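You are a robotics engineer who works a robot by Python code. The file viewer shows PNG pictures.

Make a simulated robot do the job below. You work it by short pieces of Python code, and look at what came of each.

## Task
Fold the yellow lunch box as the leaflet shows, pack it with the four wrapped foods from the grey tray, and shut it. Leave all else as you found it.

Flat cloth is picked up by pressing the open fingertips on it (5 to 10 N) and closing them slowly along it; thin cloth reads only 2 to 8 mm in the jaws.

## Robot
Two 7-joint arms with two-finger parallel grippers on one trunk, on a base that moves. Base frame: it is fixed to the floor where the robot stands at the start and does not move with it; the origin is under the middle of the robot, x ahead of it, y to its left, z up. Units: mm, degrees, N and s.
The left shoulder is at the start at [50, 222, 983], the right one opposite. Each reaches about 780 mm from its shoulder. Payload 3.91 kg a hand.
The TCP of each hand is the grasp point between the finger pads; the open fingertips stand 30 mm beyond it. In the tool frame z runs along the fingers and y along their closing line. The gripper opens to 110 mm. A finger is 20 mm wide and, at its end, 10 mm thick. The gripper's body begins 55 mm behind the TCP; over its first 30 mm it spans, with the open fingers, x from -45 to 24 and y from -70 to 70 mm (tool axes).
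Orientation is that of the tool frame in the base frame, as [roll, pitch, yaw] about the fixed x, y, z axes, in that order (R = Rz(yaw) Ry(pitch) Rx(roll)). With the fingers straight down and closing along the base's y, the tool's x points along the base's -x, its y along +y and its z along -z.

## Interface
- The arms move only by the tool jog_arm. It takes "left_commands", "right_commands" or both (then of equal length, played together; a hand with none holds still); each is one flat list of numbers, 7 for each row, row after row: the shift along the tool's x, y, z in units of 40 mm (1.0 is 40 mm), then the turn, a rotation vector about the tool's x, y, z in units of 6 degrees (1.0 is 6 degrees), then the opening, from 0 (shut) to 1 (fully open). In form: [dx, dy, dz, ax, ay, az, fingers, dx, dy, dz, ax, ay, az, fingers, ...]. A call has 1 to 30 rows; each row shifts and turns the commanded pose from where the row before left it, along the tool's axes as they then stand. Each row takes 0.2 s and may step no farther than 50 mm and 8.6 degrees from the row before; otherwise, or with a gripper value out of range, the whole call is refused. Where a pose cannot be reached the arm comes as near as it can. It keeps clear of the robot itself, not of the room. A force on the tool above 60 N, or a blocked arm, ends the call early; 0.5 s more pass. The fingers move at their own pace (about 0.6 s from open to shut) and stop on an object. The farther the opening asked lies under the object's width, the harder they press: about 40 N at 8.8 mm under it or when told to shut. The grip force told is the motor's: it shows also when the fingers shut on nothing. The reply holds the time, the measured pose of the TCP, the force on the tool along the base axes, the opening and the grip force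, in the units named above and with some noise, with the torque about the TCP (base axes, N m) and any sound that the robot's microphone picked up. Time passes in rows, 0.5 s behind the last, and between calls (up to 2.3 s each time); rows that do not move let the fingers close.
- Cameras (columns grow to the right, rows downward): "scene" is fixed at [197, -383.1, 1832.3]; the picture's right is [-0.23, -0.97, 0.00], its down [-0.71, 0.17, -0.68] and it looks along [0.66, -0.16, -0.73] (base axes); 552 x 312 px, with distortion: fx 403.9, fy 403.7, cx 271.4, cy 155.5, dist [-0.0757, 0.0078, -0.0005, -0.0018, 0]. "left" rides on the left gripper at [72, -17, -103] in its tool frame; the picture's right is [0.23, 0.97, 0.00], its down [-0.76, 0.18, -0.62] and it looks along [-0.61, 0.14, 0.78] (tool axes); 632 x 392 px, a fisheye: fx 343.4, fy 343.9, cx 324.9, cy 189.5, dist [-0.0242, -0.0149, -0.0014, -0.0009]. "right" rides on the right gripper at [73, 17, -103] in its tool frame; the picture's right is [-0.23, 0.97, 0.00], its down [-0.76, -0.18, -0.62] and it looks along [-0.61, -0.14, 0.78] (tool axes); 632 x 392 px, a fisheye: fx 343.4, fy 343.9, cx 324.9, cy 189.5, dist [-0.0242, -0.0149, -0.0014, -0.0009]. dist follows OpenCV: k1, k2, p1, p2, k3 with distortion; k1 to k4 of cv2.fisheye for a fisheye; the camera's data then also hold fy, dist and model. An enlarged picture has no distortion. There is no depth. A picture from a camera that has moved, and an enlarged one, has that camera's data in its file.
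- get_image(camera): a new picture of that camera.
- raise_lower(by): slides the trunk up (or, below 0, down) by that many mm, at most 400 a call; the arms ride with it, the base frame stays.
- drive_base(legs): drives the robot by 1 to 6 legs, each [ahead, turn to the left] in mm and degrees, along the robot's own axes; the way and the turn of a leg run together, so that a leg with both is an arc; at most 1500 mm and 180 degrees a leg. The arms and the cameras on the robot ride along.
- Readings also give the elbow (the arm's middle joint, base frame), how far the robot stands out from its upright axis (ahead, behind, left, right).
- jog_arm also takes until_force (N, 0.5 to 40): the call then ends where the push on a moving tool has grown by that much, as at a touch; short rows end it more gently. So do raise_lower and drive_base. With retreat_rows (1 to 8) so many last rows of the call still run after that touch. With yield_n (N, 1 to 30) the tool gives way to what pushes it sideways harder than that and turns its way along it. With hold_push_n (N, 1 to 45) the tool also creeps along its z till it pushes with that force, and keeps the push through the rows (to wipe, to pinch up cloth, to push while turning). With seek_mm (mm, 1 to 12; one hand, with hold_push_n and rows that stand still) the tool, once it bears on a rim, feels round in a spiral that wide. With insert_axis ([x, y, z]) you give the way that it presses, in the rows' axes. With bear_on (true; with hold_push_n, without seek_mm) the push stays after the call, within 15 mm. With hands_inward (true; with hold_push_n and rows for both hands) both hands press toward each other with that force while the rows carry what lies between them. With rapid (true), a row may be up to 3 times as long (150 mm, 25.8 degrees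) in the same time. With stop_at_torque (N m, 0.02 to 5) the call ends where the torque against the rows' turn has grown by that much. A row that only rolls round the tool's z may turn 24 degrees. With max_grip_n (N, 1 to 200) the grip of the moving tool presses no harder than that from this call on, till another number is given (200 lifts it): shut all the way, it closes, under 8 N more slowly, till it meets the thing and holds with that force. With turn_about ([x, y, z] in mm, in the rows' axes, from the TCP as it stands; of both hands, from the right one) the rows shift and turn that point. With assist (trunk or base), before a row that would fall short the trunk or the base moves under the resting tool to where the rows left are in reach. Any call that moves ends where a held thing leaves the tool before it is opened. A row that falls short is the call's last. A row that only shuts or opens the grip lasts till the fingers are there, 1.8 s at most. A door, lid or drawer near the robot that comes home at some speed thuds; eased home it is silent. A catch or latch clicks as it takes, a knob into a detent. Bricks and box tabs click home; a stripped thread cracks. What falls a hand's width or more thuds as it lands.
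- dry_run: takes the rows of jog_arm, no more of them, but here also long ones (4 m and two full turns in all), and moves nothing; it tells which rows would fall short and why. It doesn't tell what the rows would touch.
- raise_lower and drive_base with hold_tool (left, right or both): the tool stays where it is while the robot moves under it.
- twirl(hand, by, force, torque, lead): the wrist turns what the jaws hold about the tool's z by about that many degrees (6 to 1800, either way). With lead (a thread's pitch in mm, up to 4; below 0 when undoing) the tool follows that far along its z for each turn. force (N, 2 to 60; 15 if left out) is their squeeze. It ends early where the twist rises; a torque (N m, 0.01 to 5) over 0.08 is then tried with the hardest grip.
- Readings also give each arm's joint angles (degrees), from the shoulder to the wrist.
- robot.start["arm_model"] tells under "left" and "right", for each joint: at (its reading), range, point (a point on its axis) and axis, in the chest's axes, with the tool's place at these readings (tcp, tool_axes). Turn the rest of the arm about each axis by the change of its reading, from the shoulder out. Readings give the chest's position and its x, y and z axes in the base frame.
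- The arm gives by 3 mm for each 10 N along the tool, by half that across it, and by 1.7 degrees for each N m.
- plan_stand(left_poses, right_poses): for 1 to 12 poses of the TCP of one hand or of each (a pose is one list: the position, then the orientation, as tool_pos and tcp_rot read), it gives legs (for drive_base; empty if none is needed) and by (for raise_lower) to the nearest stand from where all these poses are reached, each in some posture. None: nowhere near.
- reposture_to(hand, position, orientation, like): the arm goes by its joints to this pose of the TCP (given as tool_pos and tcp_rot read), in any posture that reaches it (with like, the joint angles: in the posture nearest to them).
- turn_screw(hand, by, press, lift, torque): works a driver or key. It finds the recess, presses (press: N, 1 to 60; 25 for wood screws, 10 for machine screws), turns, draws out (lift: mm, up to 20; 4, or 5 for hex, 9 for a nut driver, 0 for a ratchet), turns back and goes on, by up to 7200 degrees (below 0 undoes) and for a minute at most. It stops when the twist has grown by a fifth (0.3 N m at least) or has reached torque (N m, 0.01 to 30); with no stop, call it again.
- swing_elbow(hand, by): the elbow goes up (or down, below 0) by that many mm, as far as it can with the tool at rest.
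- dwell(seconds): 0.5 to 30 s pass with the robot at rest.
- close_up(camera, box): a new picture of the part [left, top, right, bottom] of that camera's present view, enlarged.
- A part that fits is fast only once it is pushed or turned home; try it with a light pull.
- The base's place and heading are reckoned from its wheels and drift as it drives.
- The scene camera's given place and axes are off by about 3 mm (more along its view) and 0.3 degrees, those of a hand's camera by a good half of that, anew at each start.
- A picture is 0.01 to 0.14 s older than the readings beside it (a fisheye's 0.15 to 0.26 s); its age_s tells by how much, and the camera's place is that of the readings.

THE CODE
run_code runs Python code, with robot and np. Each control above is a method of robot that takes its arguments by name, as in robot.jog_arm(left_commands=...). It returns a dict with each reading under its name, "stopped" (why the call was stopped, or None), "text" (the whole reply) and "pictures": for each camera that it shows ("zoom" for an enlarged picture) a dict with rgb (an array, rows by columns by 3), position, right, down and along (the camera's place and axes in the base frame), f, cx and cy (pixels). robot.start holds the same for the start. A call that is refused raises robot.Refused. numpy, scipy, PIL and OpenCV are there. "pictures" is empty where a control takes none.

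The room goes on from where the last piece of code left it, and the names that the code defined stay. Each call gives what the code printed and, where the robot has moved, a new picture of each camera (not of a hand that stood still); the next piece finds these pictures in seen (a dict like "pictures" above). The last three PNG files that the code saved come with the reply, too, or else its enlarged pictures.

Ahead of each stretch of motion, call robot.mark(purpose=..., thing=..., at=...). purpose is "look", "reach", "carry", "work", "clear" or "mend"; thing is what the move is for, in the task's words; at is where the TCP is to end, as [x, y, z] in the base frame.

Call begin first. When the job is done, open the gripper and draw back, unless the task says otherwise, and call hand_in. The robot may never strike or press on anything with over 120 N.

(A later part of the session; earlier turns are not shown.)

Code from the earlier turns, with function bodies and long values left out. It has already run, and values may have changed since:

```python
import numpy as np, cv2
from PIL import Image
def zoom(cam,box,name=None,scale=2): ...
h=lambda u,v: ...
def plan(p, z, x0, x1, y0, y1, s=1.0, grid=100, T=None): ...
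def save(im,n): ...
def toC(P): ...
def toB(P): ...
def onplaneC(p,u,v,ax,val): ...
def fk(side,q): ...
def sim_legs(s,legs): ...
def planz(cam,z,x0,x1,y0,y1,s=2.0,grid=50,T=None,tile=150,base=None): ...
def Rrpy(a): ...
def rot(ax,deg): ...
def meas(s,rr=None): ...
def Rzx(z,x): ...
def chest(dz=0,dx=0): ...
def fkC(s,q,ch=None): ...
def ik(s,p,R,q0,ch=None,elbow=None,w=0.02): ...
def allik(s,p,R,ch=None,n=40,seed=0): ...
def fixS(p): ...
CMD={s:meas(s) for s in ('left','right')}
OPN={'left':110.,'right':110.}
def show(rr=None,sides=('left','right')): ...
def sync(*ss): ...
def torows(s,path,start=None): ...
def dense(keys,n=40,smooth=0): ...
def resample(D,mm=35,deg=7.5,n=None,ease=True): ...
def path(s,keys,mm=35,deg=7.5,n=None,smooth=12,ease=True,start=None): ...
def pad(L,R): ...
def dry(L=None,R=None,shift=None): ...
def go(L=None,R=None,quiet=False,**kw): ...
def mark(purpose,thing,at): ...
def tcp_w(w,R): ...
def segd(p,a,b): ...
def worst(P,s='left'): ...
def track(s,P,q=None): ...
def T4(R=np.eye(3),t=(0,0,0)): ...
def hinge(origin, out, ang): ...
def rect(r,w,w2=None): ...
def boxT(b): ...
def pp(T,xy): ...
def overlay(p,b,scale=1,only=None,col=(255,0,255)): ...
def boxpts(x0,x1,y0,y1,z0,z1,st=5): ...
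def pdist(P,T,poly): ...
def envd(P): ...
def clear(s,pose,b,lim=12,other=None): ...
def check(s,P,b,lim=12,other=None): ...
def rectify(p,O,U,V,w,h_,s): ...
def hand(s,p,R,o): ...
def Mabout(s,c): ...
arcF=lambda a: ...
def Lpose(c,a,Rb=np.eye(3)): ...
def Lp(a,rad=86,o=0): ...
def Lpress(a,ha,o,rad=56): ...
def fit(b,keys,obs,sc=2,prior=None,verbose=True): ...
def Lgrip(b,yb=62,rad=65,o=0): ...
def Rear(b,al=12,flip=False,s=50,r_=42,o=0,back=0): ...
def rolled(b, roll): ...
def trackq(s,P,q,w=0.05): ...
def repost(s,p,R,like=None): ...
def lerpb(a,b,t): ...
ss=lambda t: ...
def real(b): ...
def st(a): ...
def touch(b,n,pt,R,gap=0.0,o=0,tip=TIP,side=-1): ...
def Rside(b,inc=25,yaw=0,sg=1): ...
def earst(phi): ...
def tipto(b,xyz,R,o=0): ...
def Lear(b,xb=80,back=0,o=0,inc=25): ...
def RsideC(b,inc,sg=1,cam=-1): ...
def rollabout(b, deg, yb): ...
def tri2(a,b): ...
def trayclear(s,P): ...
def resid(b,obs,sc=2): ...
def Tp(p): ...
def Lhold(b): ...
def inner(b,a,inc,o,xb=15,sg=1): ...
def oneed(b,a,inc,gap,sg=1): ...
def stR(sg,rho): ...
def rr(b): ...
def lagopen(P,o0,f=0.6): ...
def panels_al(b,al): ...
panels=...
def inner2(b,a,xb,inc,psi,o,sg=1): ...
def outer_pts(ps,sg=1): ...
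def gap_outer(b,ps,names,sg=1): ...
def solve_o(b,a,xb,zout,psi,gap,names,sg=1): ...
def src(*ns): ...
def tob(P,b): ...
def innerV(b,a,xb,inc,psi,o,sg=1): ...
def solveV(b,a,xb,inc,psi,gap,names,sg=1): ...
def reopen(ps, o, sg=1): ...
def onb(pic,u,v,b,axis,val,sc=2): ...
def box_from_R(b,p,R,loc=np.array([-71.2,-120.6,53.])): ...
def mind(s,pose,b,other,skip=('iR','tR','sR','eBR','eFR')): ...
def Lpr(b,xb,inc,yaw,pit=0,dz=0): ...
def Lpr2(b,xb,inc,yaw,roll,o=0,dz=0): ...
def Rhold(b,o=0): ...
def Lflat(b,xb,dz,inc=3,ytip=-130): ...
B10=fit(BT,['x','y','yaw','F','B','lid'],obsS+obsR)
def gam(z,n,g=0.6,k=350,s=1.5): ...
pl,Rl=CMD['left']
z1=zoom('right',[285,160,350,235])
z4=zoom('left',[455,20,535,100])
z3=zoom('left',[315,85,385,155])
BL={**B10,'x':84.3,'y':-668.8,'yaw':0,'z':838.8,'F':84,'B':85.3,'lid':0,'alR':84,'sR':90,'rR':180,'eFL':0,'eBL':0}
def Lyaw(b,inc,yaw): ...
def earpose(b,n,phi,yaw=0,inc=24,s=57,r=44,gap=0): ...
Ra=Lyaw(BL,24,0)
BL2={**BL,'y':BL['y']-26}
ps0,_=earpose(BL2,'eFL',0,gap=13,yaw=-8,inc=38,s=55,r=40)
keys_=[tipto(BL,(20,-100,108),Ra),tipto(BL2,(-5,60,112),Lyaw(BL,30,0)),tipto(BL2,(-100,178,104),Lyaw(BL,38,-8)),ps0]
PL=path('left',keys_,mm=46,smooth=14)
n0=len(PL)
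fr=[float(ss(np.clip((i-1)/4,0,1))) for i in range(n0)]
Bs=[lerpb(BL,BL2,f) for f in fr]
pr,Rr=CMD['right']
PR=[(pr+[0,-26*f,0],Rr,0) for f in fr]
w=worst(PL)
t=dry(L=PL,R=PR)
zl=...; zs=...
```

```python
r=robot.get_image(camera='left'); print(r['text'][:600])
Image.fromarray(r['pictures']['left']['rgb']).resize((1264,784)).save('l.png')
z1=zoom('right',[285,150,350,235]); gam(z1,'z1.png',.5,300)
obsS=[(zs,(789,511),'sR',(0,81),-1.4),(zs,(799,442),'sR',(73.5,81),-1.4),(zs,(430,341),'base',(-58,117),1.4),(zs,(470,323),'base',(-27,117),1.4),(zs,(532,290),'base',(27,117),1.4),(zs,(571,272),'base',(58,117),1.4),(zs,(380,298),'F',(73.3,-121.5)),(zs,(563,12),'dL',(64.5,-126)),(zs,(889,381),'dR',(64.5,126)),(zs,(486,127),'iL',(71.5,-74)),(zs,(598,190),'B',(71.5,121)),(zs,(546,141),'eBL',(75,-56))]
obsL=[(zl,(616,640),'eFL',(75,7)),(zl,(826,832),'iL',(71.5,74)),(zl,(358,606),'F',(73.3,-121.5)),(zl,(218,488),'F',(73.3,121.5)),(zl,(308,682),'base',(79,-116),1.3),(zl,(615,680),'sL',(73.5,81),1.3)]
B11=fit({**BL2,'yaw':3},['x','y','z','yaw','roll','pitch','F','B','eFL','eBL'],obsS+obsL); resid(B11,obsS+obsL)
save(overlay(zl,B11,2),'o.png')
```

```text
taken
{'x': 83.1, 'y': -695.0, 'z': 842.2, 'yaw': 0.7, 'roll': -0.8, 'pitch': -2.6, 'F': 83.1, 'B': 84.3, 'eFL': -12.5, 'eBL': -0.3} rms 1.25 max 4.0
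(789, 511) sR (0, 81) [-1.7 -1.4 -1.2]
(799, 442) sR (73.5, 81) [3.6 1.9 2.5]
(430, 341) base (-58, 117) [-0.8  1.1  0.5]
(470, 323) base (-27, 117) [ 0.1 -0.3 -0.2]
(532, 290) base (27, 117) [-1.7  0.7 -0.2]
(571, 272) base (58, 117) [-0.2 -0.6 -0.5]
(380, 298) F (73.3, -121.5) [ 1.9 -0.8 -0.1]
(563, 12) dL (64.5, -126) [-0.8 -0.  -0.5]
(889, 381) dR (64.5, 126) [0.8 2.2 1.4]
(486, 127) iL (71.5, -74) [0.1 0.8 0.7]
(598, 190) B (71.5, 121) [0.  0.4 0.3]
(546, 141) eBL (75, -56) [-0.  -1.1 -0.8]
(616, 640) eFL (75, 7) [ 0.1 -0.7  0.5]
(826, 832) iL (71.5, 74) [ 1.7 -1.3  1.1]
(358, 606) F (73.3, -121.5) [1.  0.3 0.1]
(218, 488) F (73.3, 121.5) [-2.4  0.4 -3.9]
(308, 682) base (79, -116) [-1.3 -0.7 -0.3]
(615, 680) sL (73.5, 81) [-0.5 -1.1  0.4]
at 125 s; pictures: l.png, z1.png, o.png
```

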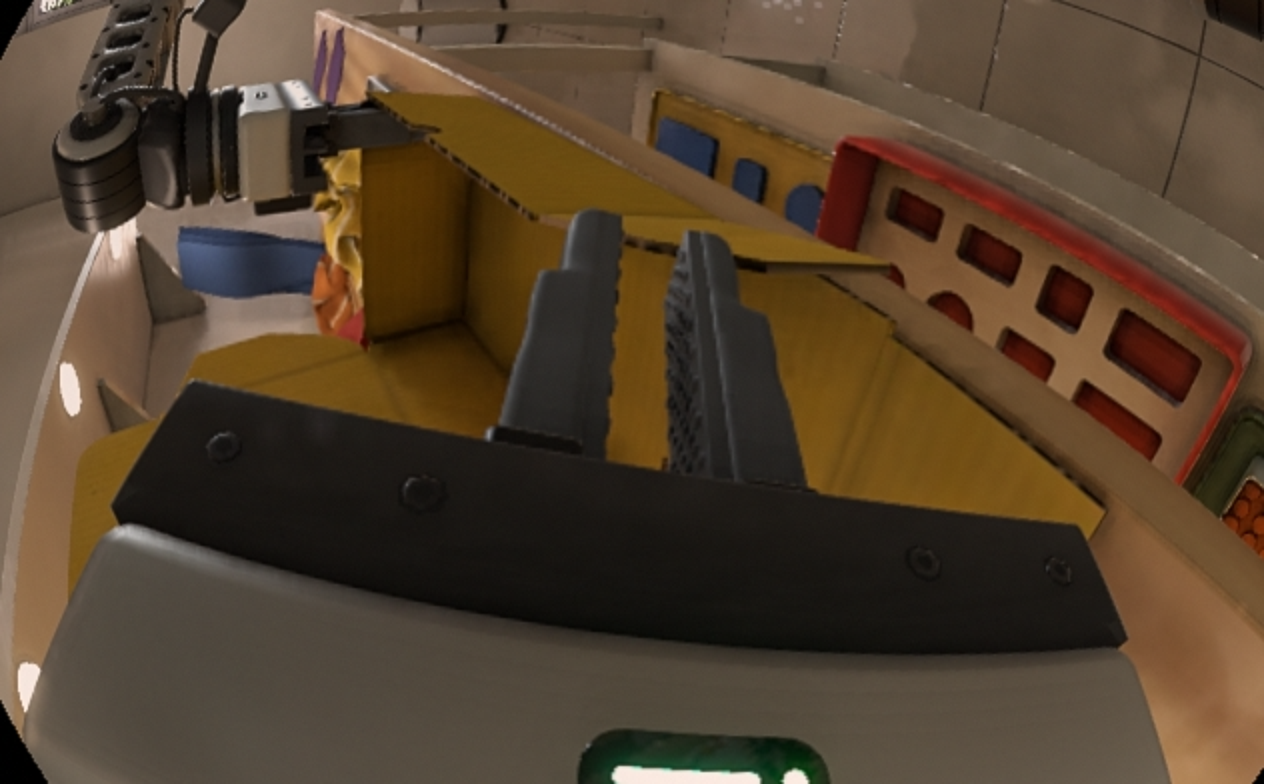

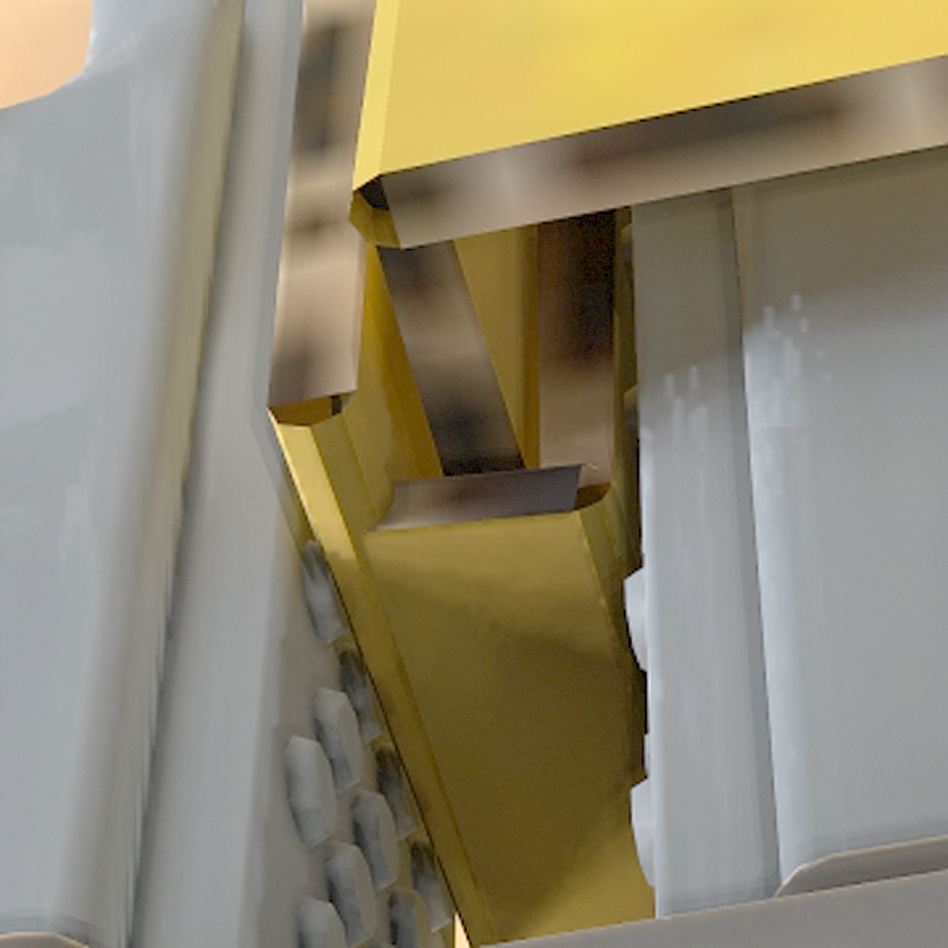

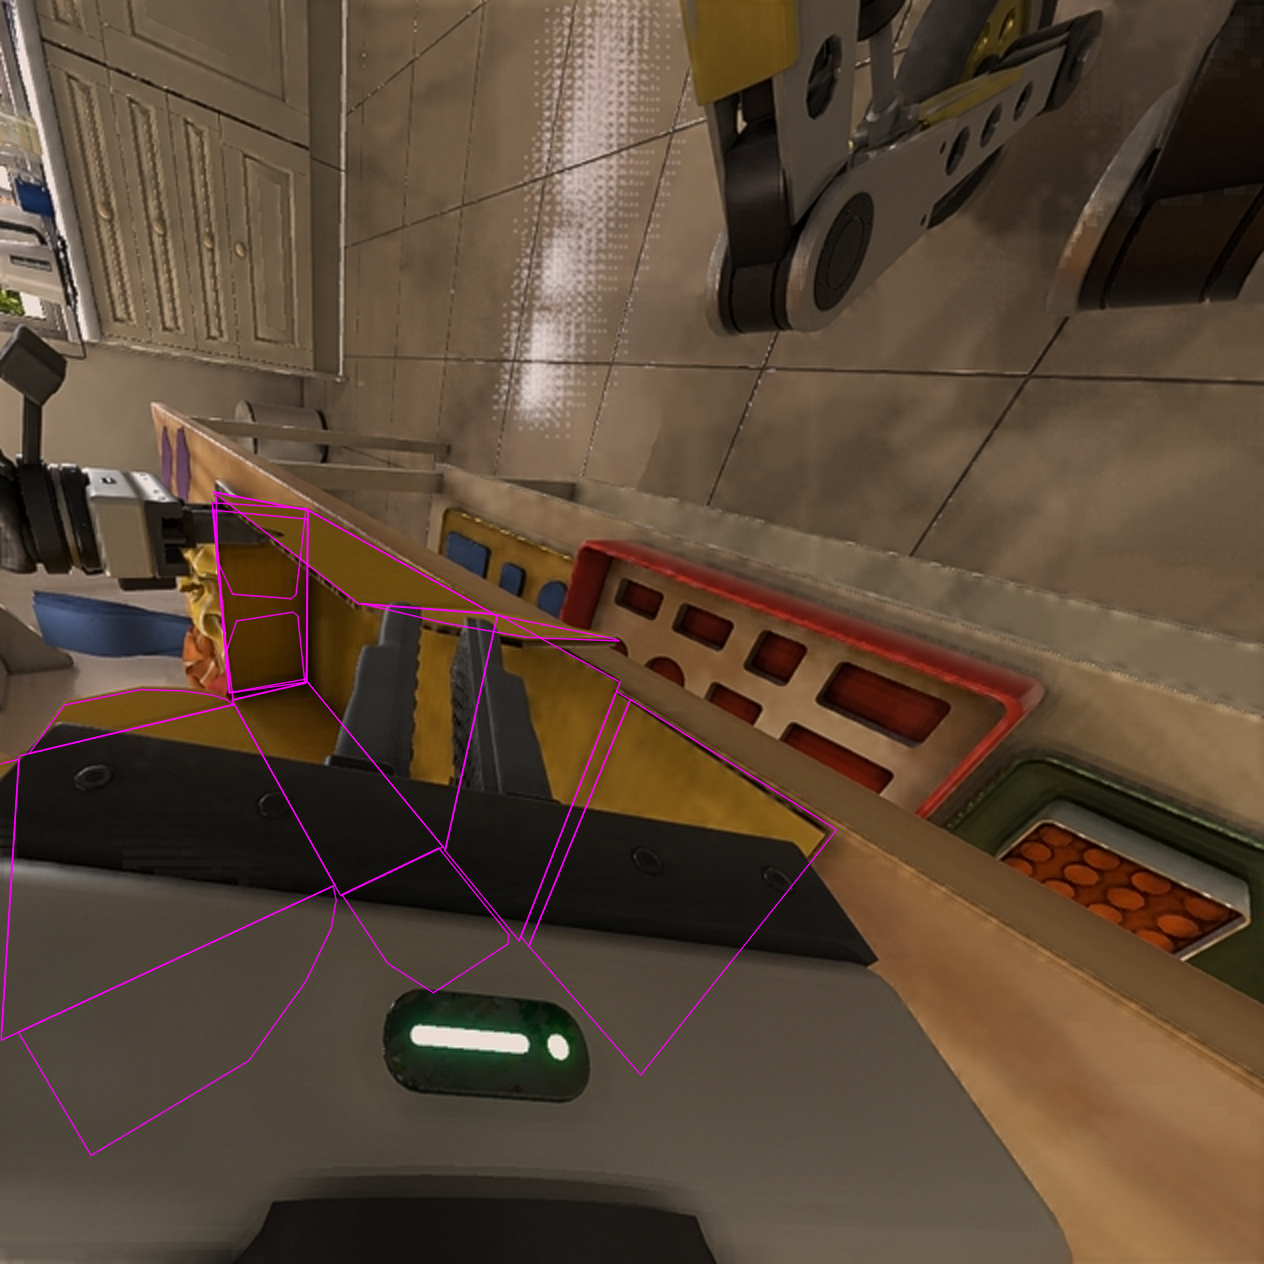

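```python
sync(); OPN['left']=0
pR,RR=CMD['right']; TB=boxT(B11); GR=np.linalg.inv(TB)@T4(RR,pR); print(GR[:3,3])
def Rh(b,o=0): T=boxT(b)@GR; return (T[:3,3].copy(),T[:3,:3].copy(),o)
B12={**B11,'x':96,'y':-695,'z':838.6,'yaw':0,'roll':0,'pitch':0}
pL,RL=CMD['left']
ps0,_=earpose(B12,'eFL',-12.5,gap=20,yaw=-5,inc=38,s=55,r=40)
PL=[(pL+[0,0,12],RL,0),(pL*0.3+(ps0[0]+[0,0,48])*0.7,ps0[1],0),(ps0[0]+[0,0,34],ps0[1],0)]
PL[1]=(PL[1][0],dense([(pL,RL,0),ps0],n=3)[2][1],0)
Bs=[B11,lerpb(B11,B12,.6),B12]; PR=[Rh(b) for b in Bs]
check('left',PL,Bs,14); print(worst(PL+[ps0]),PL[-1][0])
mark('mend','lunch box front left ear',PL[-1][0]); go(L=PL,R=PR)
zl=zoom('left',[100,0,632,330],'zl.png',2); zs=fixS(zoom('scene',[180,130,350,280],'zs.png',2))
save(overlay(zl,B12,2),'o.png')
```

```text
[ -66.6 -121.6   53.8]
0 [ -13. -495.  933.] f+/eFL:11
1 [ -25. -501.  934.] f+/eFL:9
(-137, 99) [ -30.6 -503.9  925.4]
t 126.6 stopped None
L p [ -31.8 -505.8  922.3] err [-1.3 -1.9 -3.1] [ 0.8 -0.2 -0.2] F [ 0.1  0.1 -0.3] T [-0.02, -0.0, -0.01] open 0.3 0.0 
   q [82, 65, -86, 120, 126, -53, 34] elbow [-203. -137. 1049.]
R p [  29.3 -815.   893.2] err [-0.1  1.7  0.8] [ 0.1  0.2 -0.6] F [-0.3 -1.4  0.3] T [0.03, -0.02, -0.09] open 8.8 40.1 
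   q [92, 51, -90, 112, -87, 92, -117] elbow [ -120. -1059.  1074.]
  > left joints allow a turn about the tool's z of: [210.0, -170.0]
  > right joints allow a turn about the tool's z of: [290.0, -50.0]
  > stops so far: 1, the hardest at 67 N
at 127 s; pictures: scene, right, left, zl.png, zs.png, o.png
```

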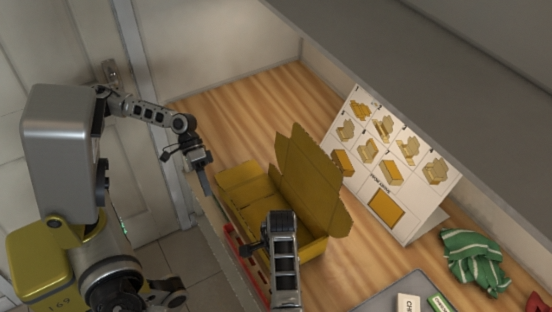

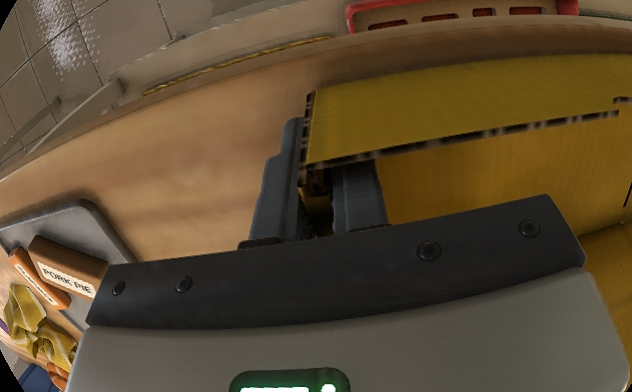

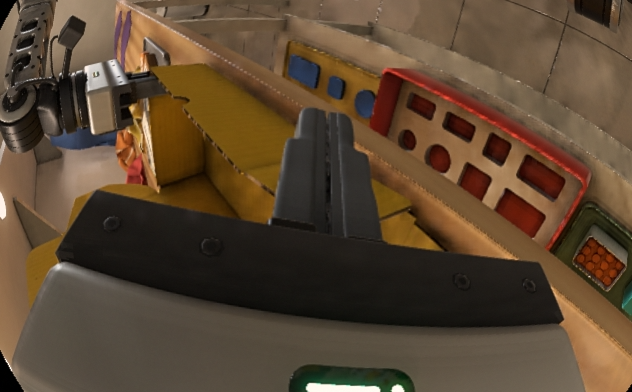

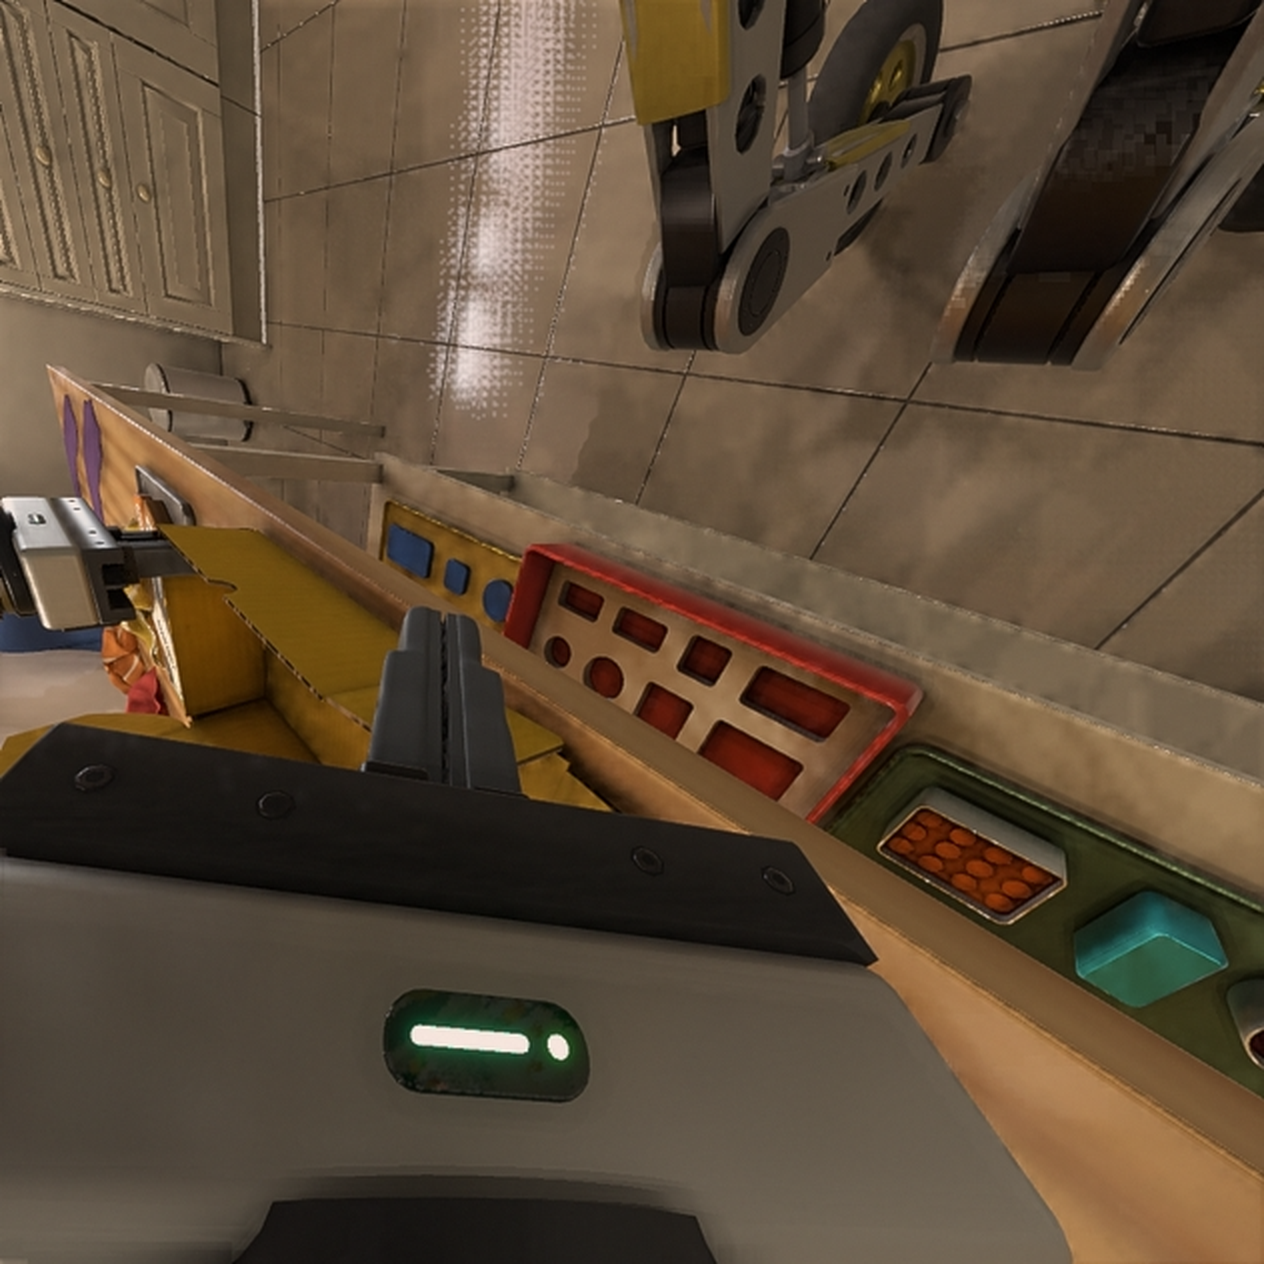

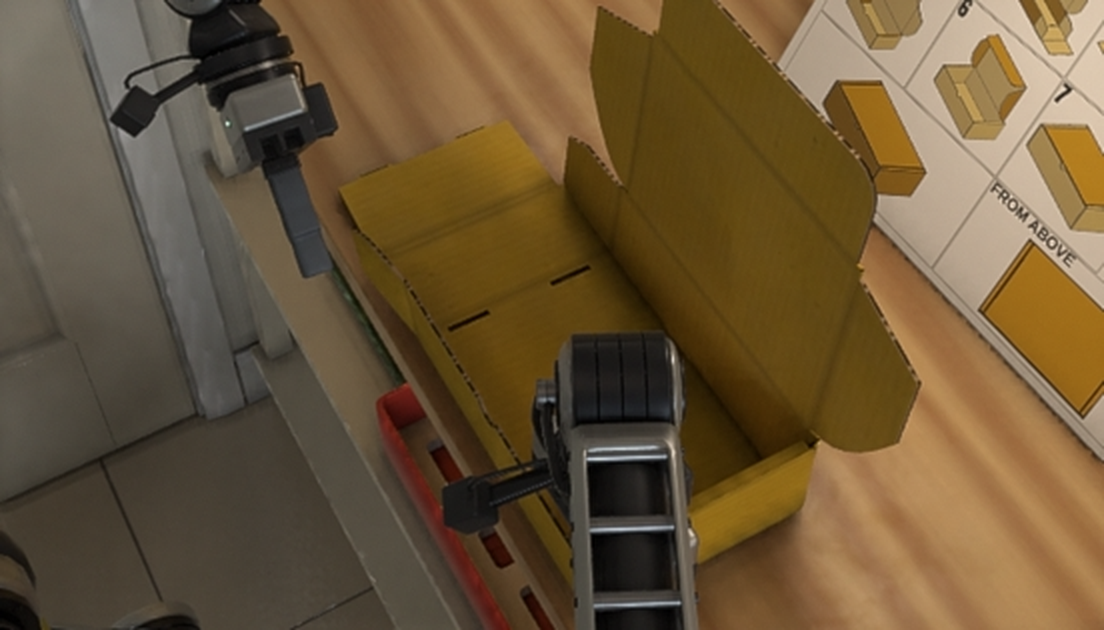

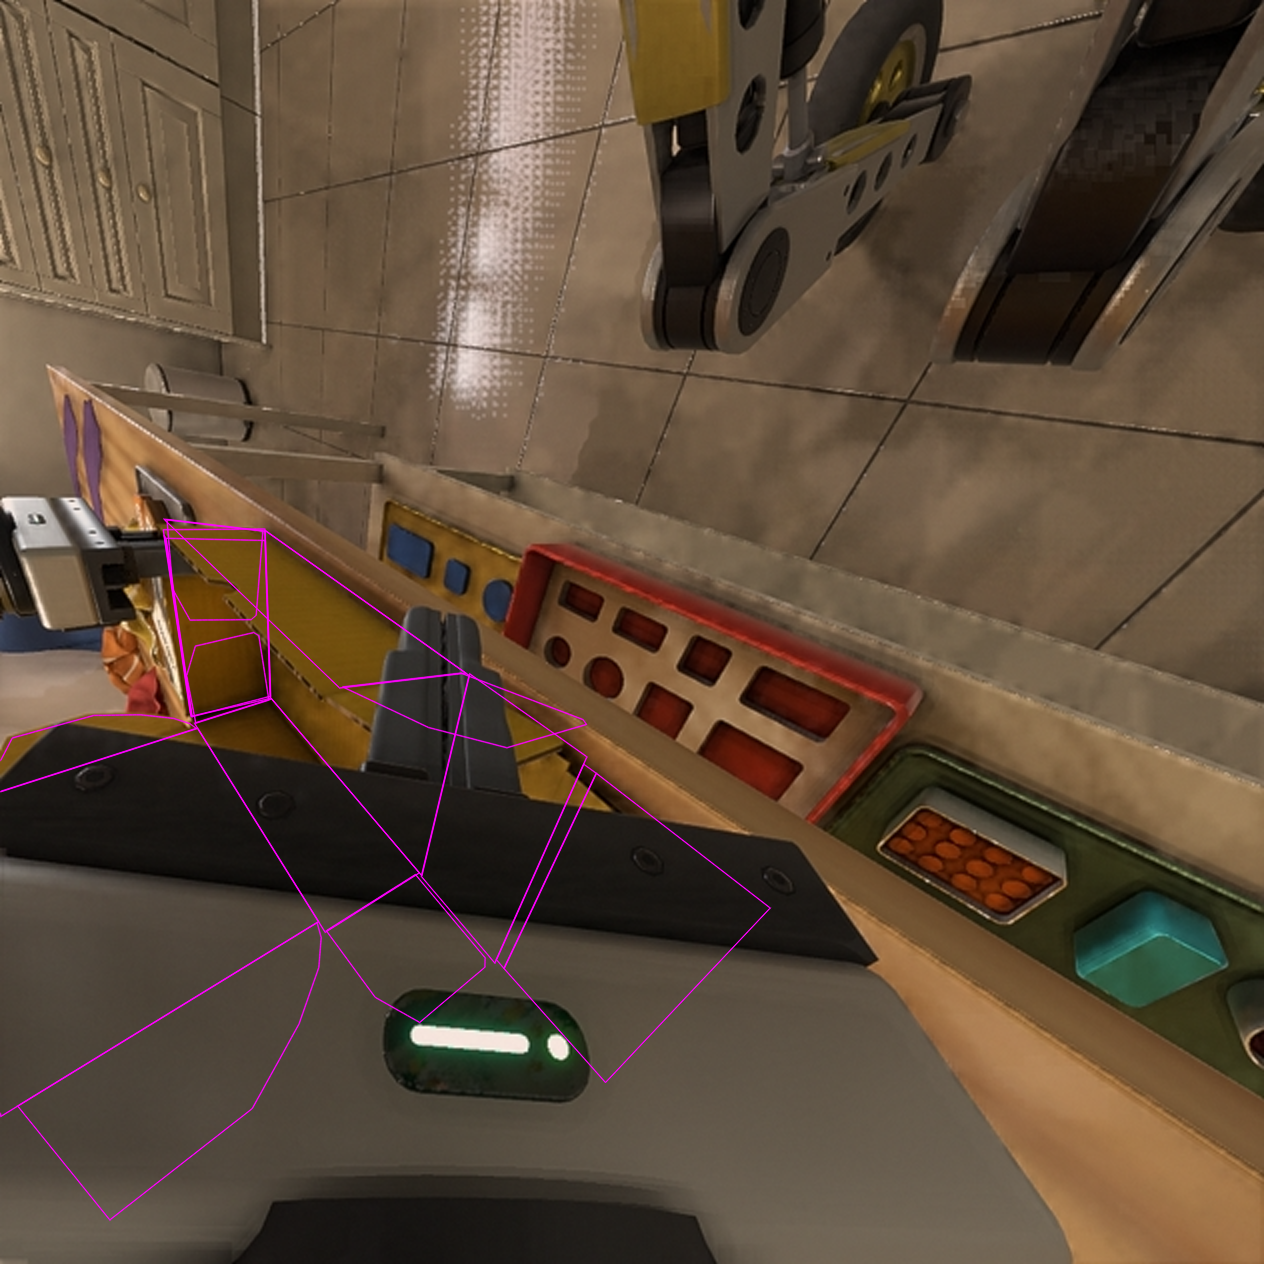

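```python
obsS=[(zs,(801,506),'sR',(0,81),-1.4),(zs,(449,329),'base',(-58,117),1.4),(zs,(489,312),'base',(-27,117),1.4),(zs,(552,284),'base',(27,117),1.4),(zs,(590,267),'base',(58,117),1.4),(zs,(406,282),'F',(73.3,-121.5)),(zs,(600,8),'dL',(64.5,-126)),(zs,(919,384),'dR',(64.5,126)),(zs,(508,120),'iL',(71.5,-74)),(zs,(338,190),'iL',(71.5,74)),(zs,(626,187),'B',(71.5,121)),(zs,(571,137),'eBL',(75,-56))]
obsL=[(zl,(561,746),'eFL',(75,7)),(zl,(326,696),'F',(73.3,-121.5)),(zl,(161,527),'F',(73.3,121.5)),(zl,(268,697),'base',(79,-116),1.3),(zl,(570,770),'sL',(73.5,81),1.3)]
B13=fit(B12,['x','y','z','yaw','roll','pitch','F','B','eFL','eBL'],obsS+obsL)
B13=fit({**B13,'z':838.8,'roll':0,'pitch':0},['x','y','yaw','F','B','eFL','eBL'],obsS+obsL)
CMD['left']=(meas('left')[0]+[0,0,1],CMD['left'][1])
ps0,_=earpose(B13,'eFL',B13['eFL'],gap=14,yaw=-5,inc=38,s=55,r=40)
PL=[(ps0[0]+[-10,0,10],ps0[1],0)]; Bs=[B13]
for phi in (0,18,36,54,72,90,106,121,134,143,149):
    ps,bb=earpose(B13,'eFL',phi,yaw=np.interp(phi,[0,90],[-6,-14]),inc=38,s=55,r=40,gap=2 if phi==0 else 0); PL.append(ps); Bs.append(bb)
print(np.round([p[0] for p in PL[:3]])); check('left',PL,Bs,9,other=(*CMD['right'],9))
```

```text
{'x': 95.7, 'y': -696.6, 'z': 842.4, 'yaw': -0.4, 'roll': 0.3, 'pitch': 0.5, 'F': 86.0, 'B': 84.9, 'eFL': -6.3, 'eBL': -0.2} rms 1.25 max 3.3
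{'x': 96.8, 'y': -695.5, 'yaw': -0.5, 'F': 86.3, 'B': 84.2, 'eFL': -5.2, 'eBL': -0.3} rms 1.86 max 5.5
[[ -24. -498.  905.]
 [   4. -495.  896.]
 [  24. -494.  898.]]
1 [   4. -495.  896.] f+/eFL:1 f-/eFL:1
2 [  24. -494.  898.] f+/eFL:3 f-/eFL:1
3 [  42. -499.  899.] f+/eFL:4 f-/eFL:0
4 [  58. -509.  900.] f+/eFL:5 f-/eFL:0
5 [  70. -524.  900.] f+/eFL:5 f-/eFL:0
6 [  76. -543.  901.] f+/eFL:6 f-/eFL:0
7 [  75. -561.  901.] f+/eFL:6 f-/eFL:0
8 [  72. -573.  900.] f+/eFL:5 f-/eFL:0
9 [  67. -582.  900.] f+/eFL:5 f-/eFL:0
10 [  62. -589.  900.] f+/eFL:4 f-/eFL:0
11 [  59. -593.  900.] f+/eFL:4 f-/eFL:0
at 127 s; pictures: none, as the robot has not moved
```

```python
mark('work','lunch box front left ear',PL[-1][0]); go(L=PL)
zl=zoom('left',[100,0,632,330],'zl.png',2); zs=fixS(zoom('scene',[200,140,320,230],'zs.png',2))
```

```text
t 129.3 stopped None
L p [  58.3 -592.7  896.9] err [-0.3 -0.  -2.7] [0.9 0.3 0. ] F [-0.1  1.1  0.3] T [-0.03, -0.04, 0.02] open 0.3 0.1 
   q [82, 37, -88, 90, 130, -60, 24] elbow [ -94. -234. 1030.]
R p [  29.3 -815.1  892.8] err [-0.1  1.6  0.4] [-0.2  0.  -0.4] F [ 0.4 -1.2 -0.9] T [0.02, -0.09, -0.03] open 8.8 40.0 
   q [92, 51, -90, 112, -87, 92, -117] elbow [ -120. -1062.  1076.]
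  > left joints allow a turn about the tool's z of: [200.0, -170.0]
  > stops so far: 1, the hardest at 67 N
at 129 s; pictures: scene, left, zl.png, zs.png
```

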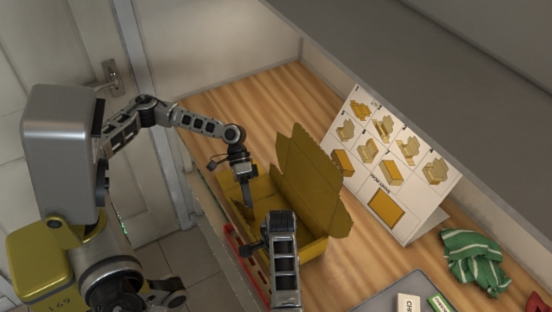

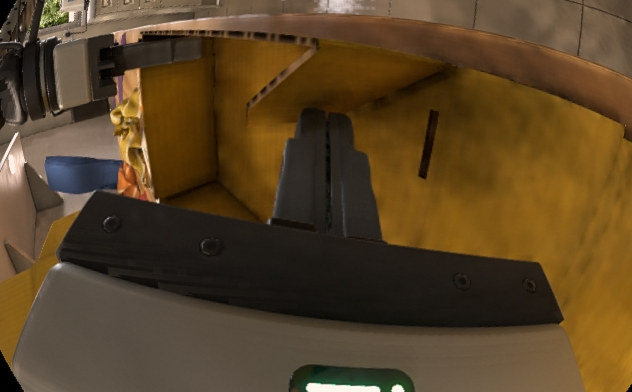

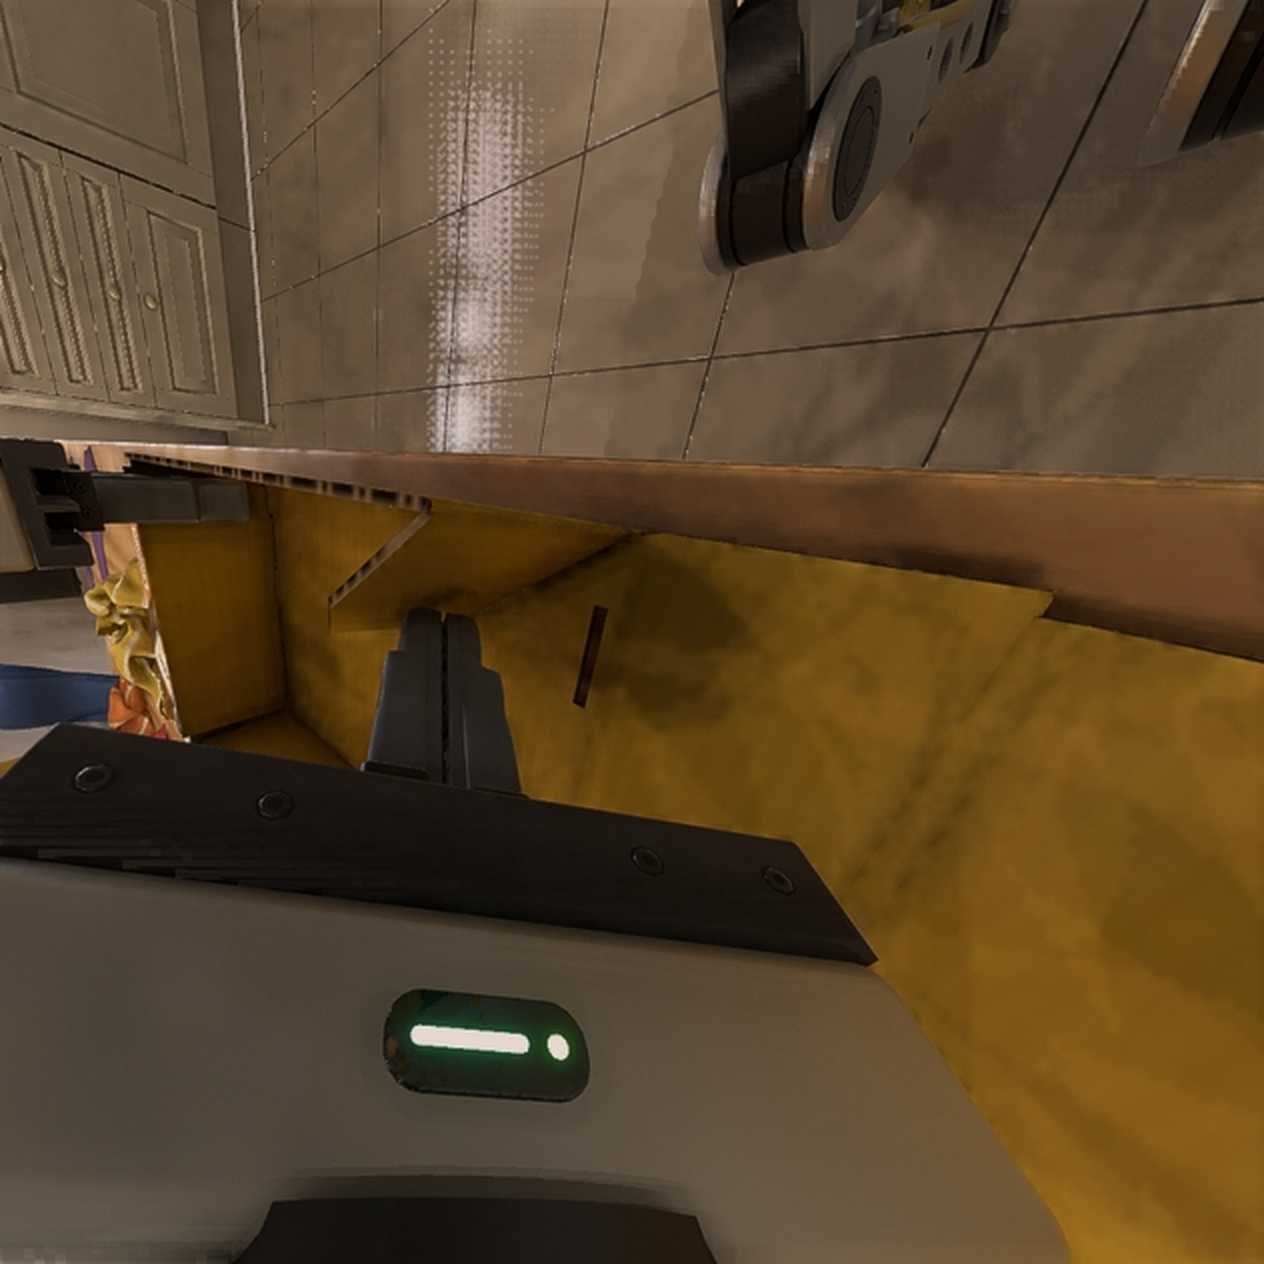

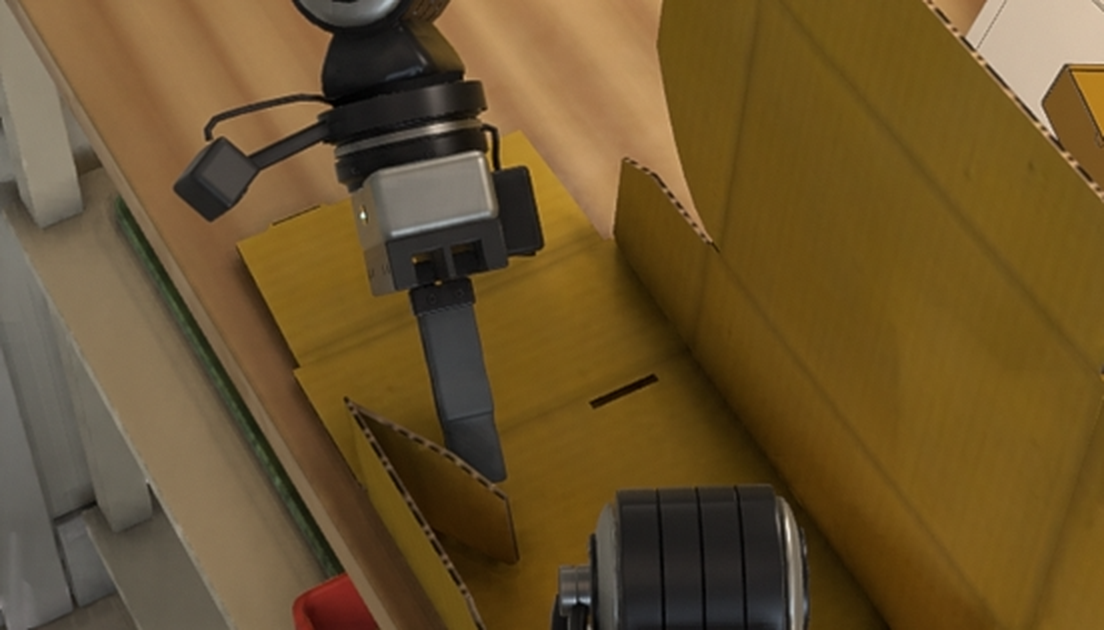

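```python
obsS=[(zs,(592,405),'base',(27,117),1.4),(zs,(656,377),'base',(58,117),1.4),(zs,(347,399),'F',(73.3,-121.5)),(zs,(518,131),'iL',(71.5,-74)),(zs,(237,243),'iL',(71.5,74)),(zs,(294,371),'sL',(73.5,81)),(zs,(717,248),'B',(71.5,121)),(zs,(626,158),'eBL',(75,-56)),(zs,(508,496),'eFL',(75,56)),(zs,(517,559),'eFL',(75,7))]
obsL=[(zl,(432,505),'F',(73.3,-121.5)),(zl,(127,458),'F',(73.3,121.5)),(zl,(287,708),'base',(79,-116),1.3),(zl,(1053,592),'sL',(73.5,81),1.3),(zl,(600,606),'base',(-58,117),1.3),(zl,(580,707),'base',(-27,117),1.3),(zl,(331,600),'eFL',(50,68.3)),(zl,(330,628),'eFL',(75,56))]
B14=fit({**B13,'eFL':140},['x','y','z','yaw','roll','pitch','F','B','eFL','eBL'],obsS+obsL)
B14=fit({**B13,'eFL':140},['x','y','yaw','F','B','eFL','eBL'],obsS+obsL); resid(B14,obsS+obsL)
B14s=fit({**B13,'eFL':140},['x','y','yaw','F','B','eFL','eBL'],obsS)
```

```text
{'x': 92.2, 'y': -700.2, 'z': 844.9, 'yaw': -1.6, 'roll': 0.6, 'pitch': -0.0, 'F': 87.3, 'B': 82.6, 'eFL': 147.8, 'eBL': 0.8} rms 0.86 max 2.4
{'x': 95.0, 'y': -698.8, 'yaw': -1.2, 'F': 85.1, 'B': 82.2, 'eFL': 147.7, 'eBL': 0.5} rms 2.66 max 5.9
(592, 405) base (27, 117) [0.  2.8 1.9]
(656, 377) base (58, 117) [1.  2.5 2. ]
(347, 399) F (73.3, -121.5) [2.5 1.7 1.9]
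(518, 131) iL (71.5, -74) [-0.3  4.2  3.3]
(237, 243) iL (71.5, 74) [2.1 4.3 4.1]
(294, 371) sL (73.5, 81) [1.8 3.  2.7]
(717, 248) B (71.5, 121) [0.1 0.9 0.7]
(626, 158) eBL (75, -56) [0.2 1.6 1.4]
(508, 496) eFL (75, 56) [0.9 0.9 0.8]
(517, 559) eFL (75, 7) [-0.3  2.   1.1]
(432, 505) F (73.3, -121.5) [-0.8 -3.8  4.5]
(127, 458) F (73.3, 121.5) [ 1.8 -1.1  5.8]
(287, 708) base (79, -116) [-4.4 -4.2  4.6]
(1053, 592) sL (73.5, 81) [-2.2 -2.1 -0.3]
(600, 606) base (-58, 117) [-2.3 -4.5  2.1]
(580, 707) base (-27, 117) [ 0.7 -2.9  2. ]
(331, 600) eFL (50, 68.3) [-0.7 -2.8  4.7]
(330, 628) eFL (75, 56) [ 0.  -2.6  4.8]
{'x': 95.8, 'y': -694.7, 'yaw': -1.5, 'F': 86.9, 'B': 82.3, 'eFL': 149.0, 'eBL': 0.8} rms 0.89 max 2.4
at 129 s; pictures: none, as the robot has not moved
```

```python
B15={**B14,'x':94.5,'y':-697,'z':839.5,'yaw':-0.8,'F':85,'B':84.3}
PL=[];Bs=[]
for phi in (156,162,167,167):
    ps,bb=earpose(B15,'eFL',phi,yaw=-14,inc=38,s=55,r=41); PL.append(ps); Bs.append(bb)
B15b={**B15,'eFL':100}
ps0,_=earpose(B15b,'eBL',0,gap=12,yaw=0,inc=25,s=57,r=44)
keys_=[tipto(B15,(-28,135,60),Lyaw(B15,34,-8)),tipto(B15,(40,215,58),Lyaw(B15,28,0)),tipto(B15,(106,228,50),Lyaw(B15,25,0)),ps0]
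Q=path('left',keys_,mm=46,smooth=14,start=PL[-1]); PL+=Q; Bs+=[B15b]*len(Q); n1=len(PL)
for phi in (4,22,40,58,76,94,111,127,141,153,162,167):
    ps,bb=earpose(B15b,'eBL',phi,yaw=np.interp(phi,[20,141],[0,20]),inc=25,s=56,r=44); PL.append(ps); Bs.append(bb)
pr,Rr=CMD['right']; PR=[(pr+[0,0,-min(3.5,1.8*(i+1))],Rr,0) for i in range(len(PL))]
print(len(PL),n1); check('left',PL,Bs,12,other=PR); print(worst(PL)); t=dry(L=PL,R=PR)
```

```text
24 12
0 [  51. -598.  902.] f+/eFL:4 f-/eFL:0
1 [  46. -601.  901.] f+/eFL:3 f-/eFL:1
2 [  42. -603.  901.] f+/eFL:3 f-/eFL:1
3 [  42. -603.  901.] f+/eFL:3 f-/eFL:1
4 [  51. -584.  905.] f+/eFL:0 f-/eFL:1
5 [  68. -548.  913.] f-/eFL:6
12 [ 190. -493.  895.] f+/eBL:3 f-/eBL:1
13 [ 172. -493.  897.] f+/eBL:3 f-/eBL:1
14 [ 153. -499.  899.] f+/eBL:4 f-/eBL:0
15 [ 137. -511.  900.] f+/eBL:4 f-/eBL:0
16 [ 125. -528.  901.] f+/eBL:4 f-/eBL:0
17 [ 119. -548.  902.] f+/eBL:4 f-/eBL:0
18 [ 120. -565.  901.] f+/eBL:4 f-/eBL:0
19 [ 124. -579.  901.] f+/eBL:4 f-/eBL:0
20 [ 129. -589.  900.] f+/eBL:3 f-/eBL:1
21 [ 137. -596.  899.] f+/eBL:3 f-/eBL:1
22 [ 144. -601.  899.] f+/eBL:3 f-/eBL:1 body/dL:11
23 [ 148. -603.  898.] f+/eBL:2 f-/eBL:1 body/dL:7
(-192, 153)
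dry: every row is in reach
at 129 s; pictures: scene
```

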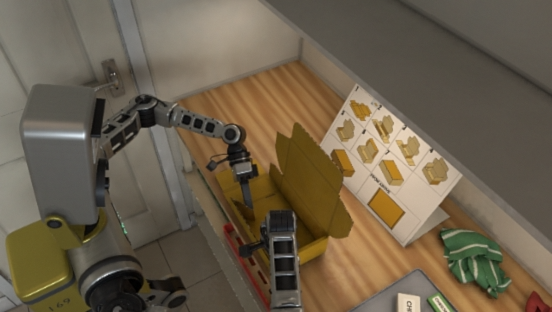

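```python
mark('work','lunch box left ears',PL[n1-1][0]); go(L=PL[:n1],R=PR[:n1])
zl=zoom('left',[100,0,632,330],'zl.png',2); zs=fixS(zoom('scene',[200,130,320,220],'zs.png',2))
```

```text
t 132.2 stopped None
L p [ 205.7 -493.6  890.9] err [-0.3 -0.3 -2.6] [ 0.8  0.5 -0.1] F [-0.2 -0.3 -0.2] T [0.04, -0.02, -0.01] open 0.3 0.0 
   q [76, 26, -77, 41, 142, -78, 1] elbow [ -75. -281. 1005.]
R p [  27.4 -815.3  890.9] err [-2.   1.4  2. ] [ 0.  -0.5 -0.3] F [ 0.5 -0.   1.6] T [0.09, -0.38, 0.09] open 8.8 39.9 
   q [92, 51, -90, 112, -88, 92, -117] elbow [ -121. -1060.  1072.]
  > left joints allow a turn about the tool's z of: [180.0, -170.0]
  > right joints allow a turn about the tool's z of: [290.0, -50.0]
  > stops so far: 1, the hardest at 67 N
at 132 s; pictures: scene, left, zl.png, zs.png
```

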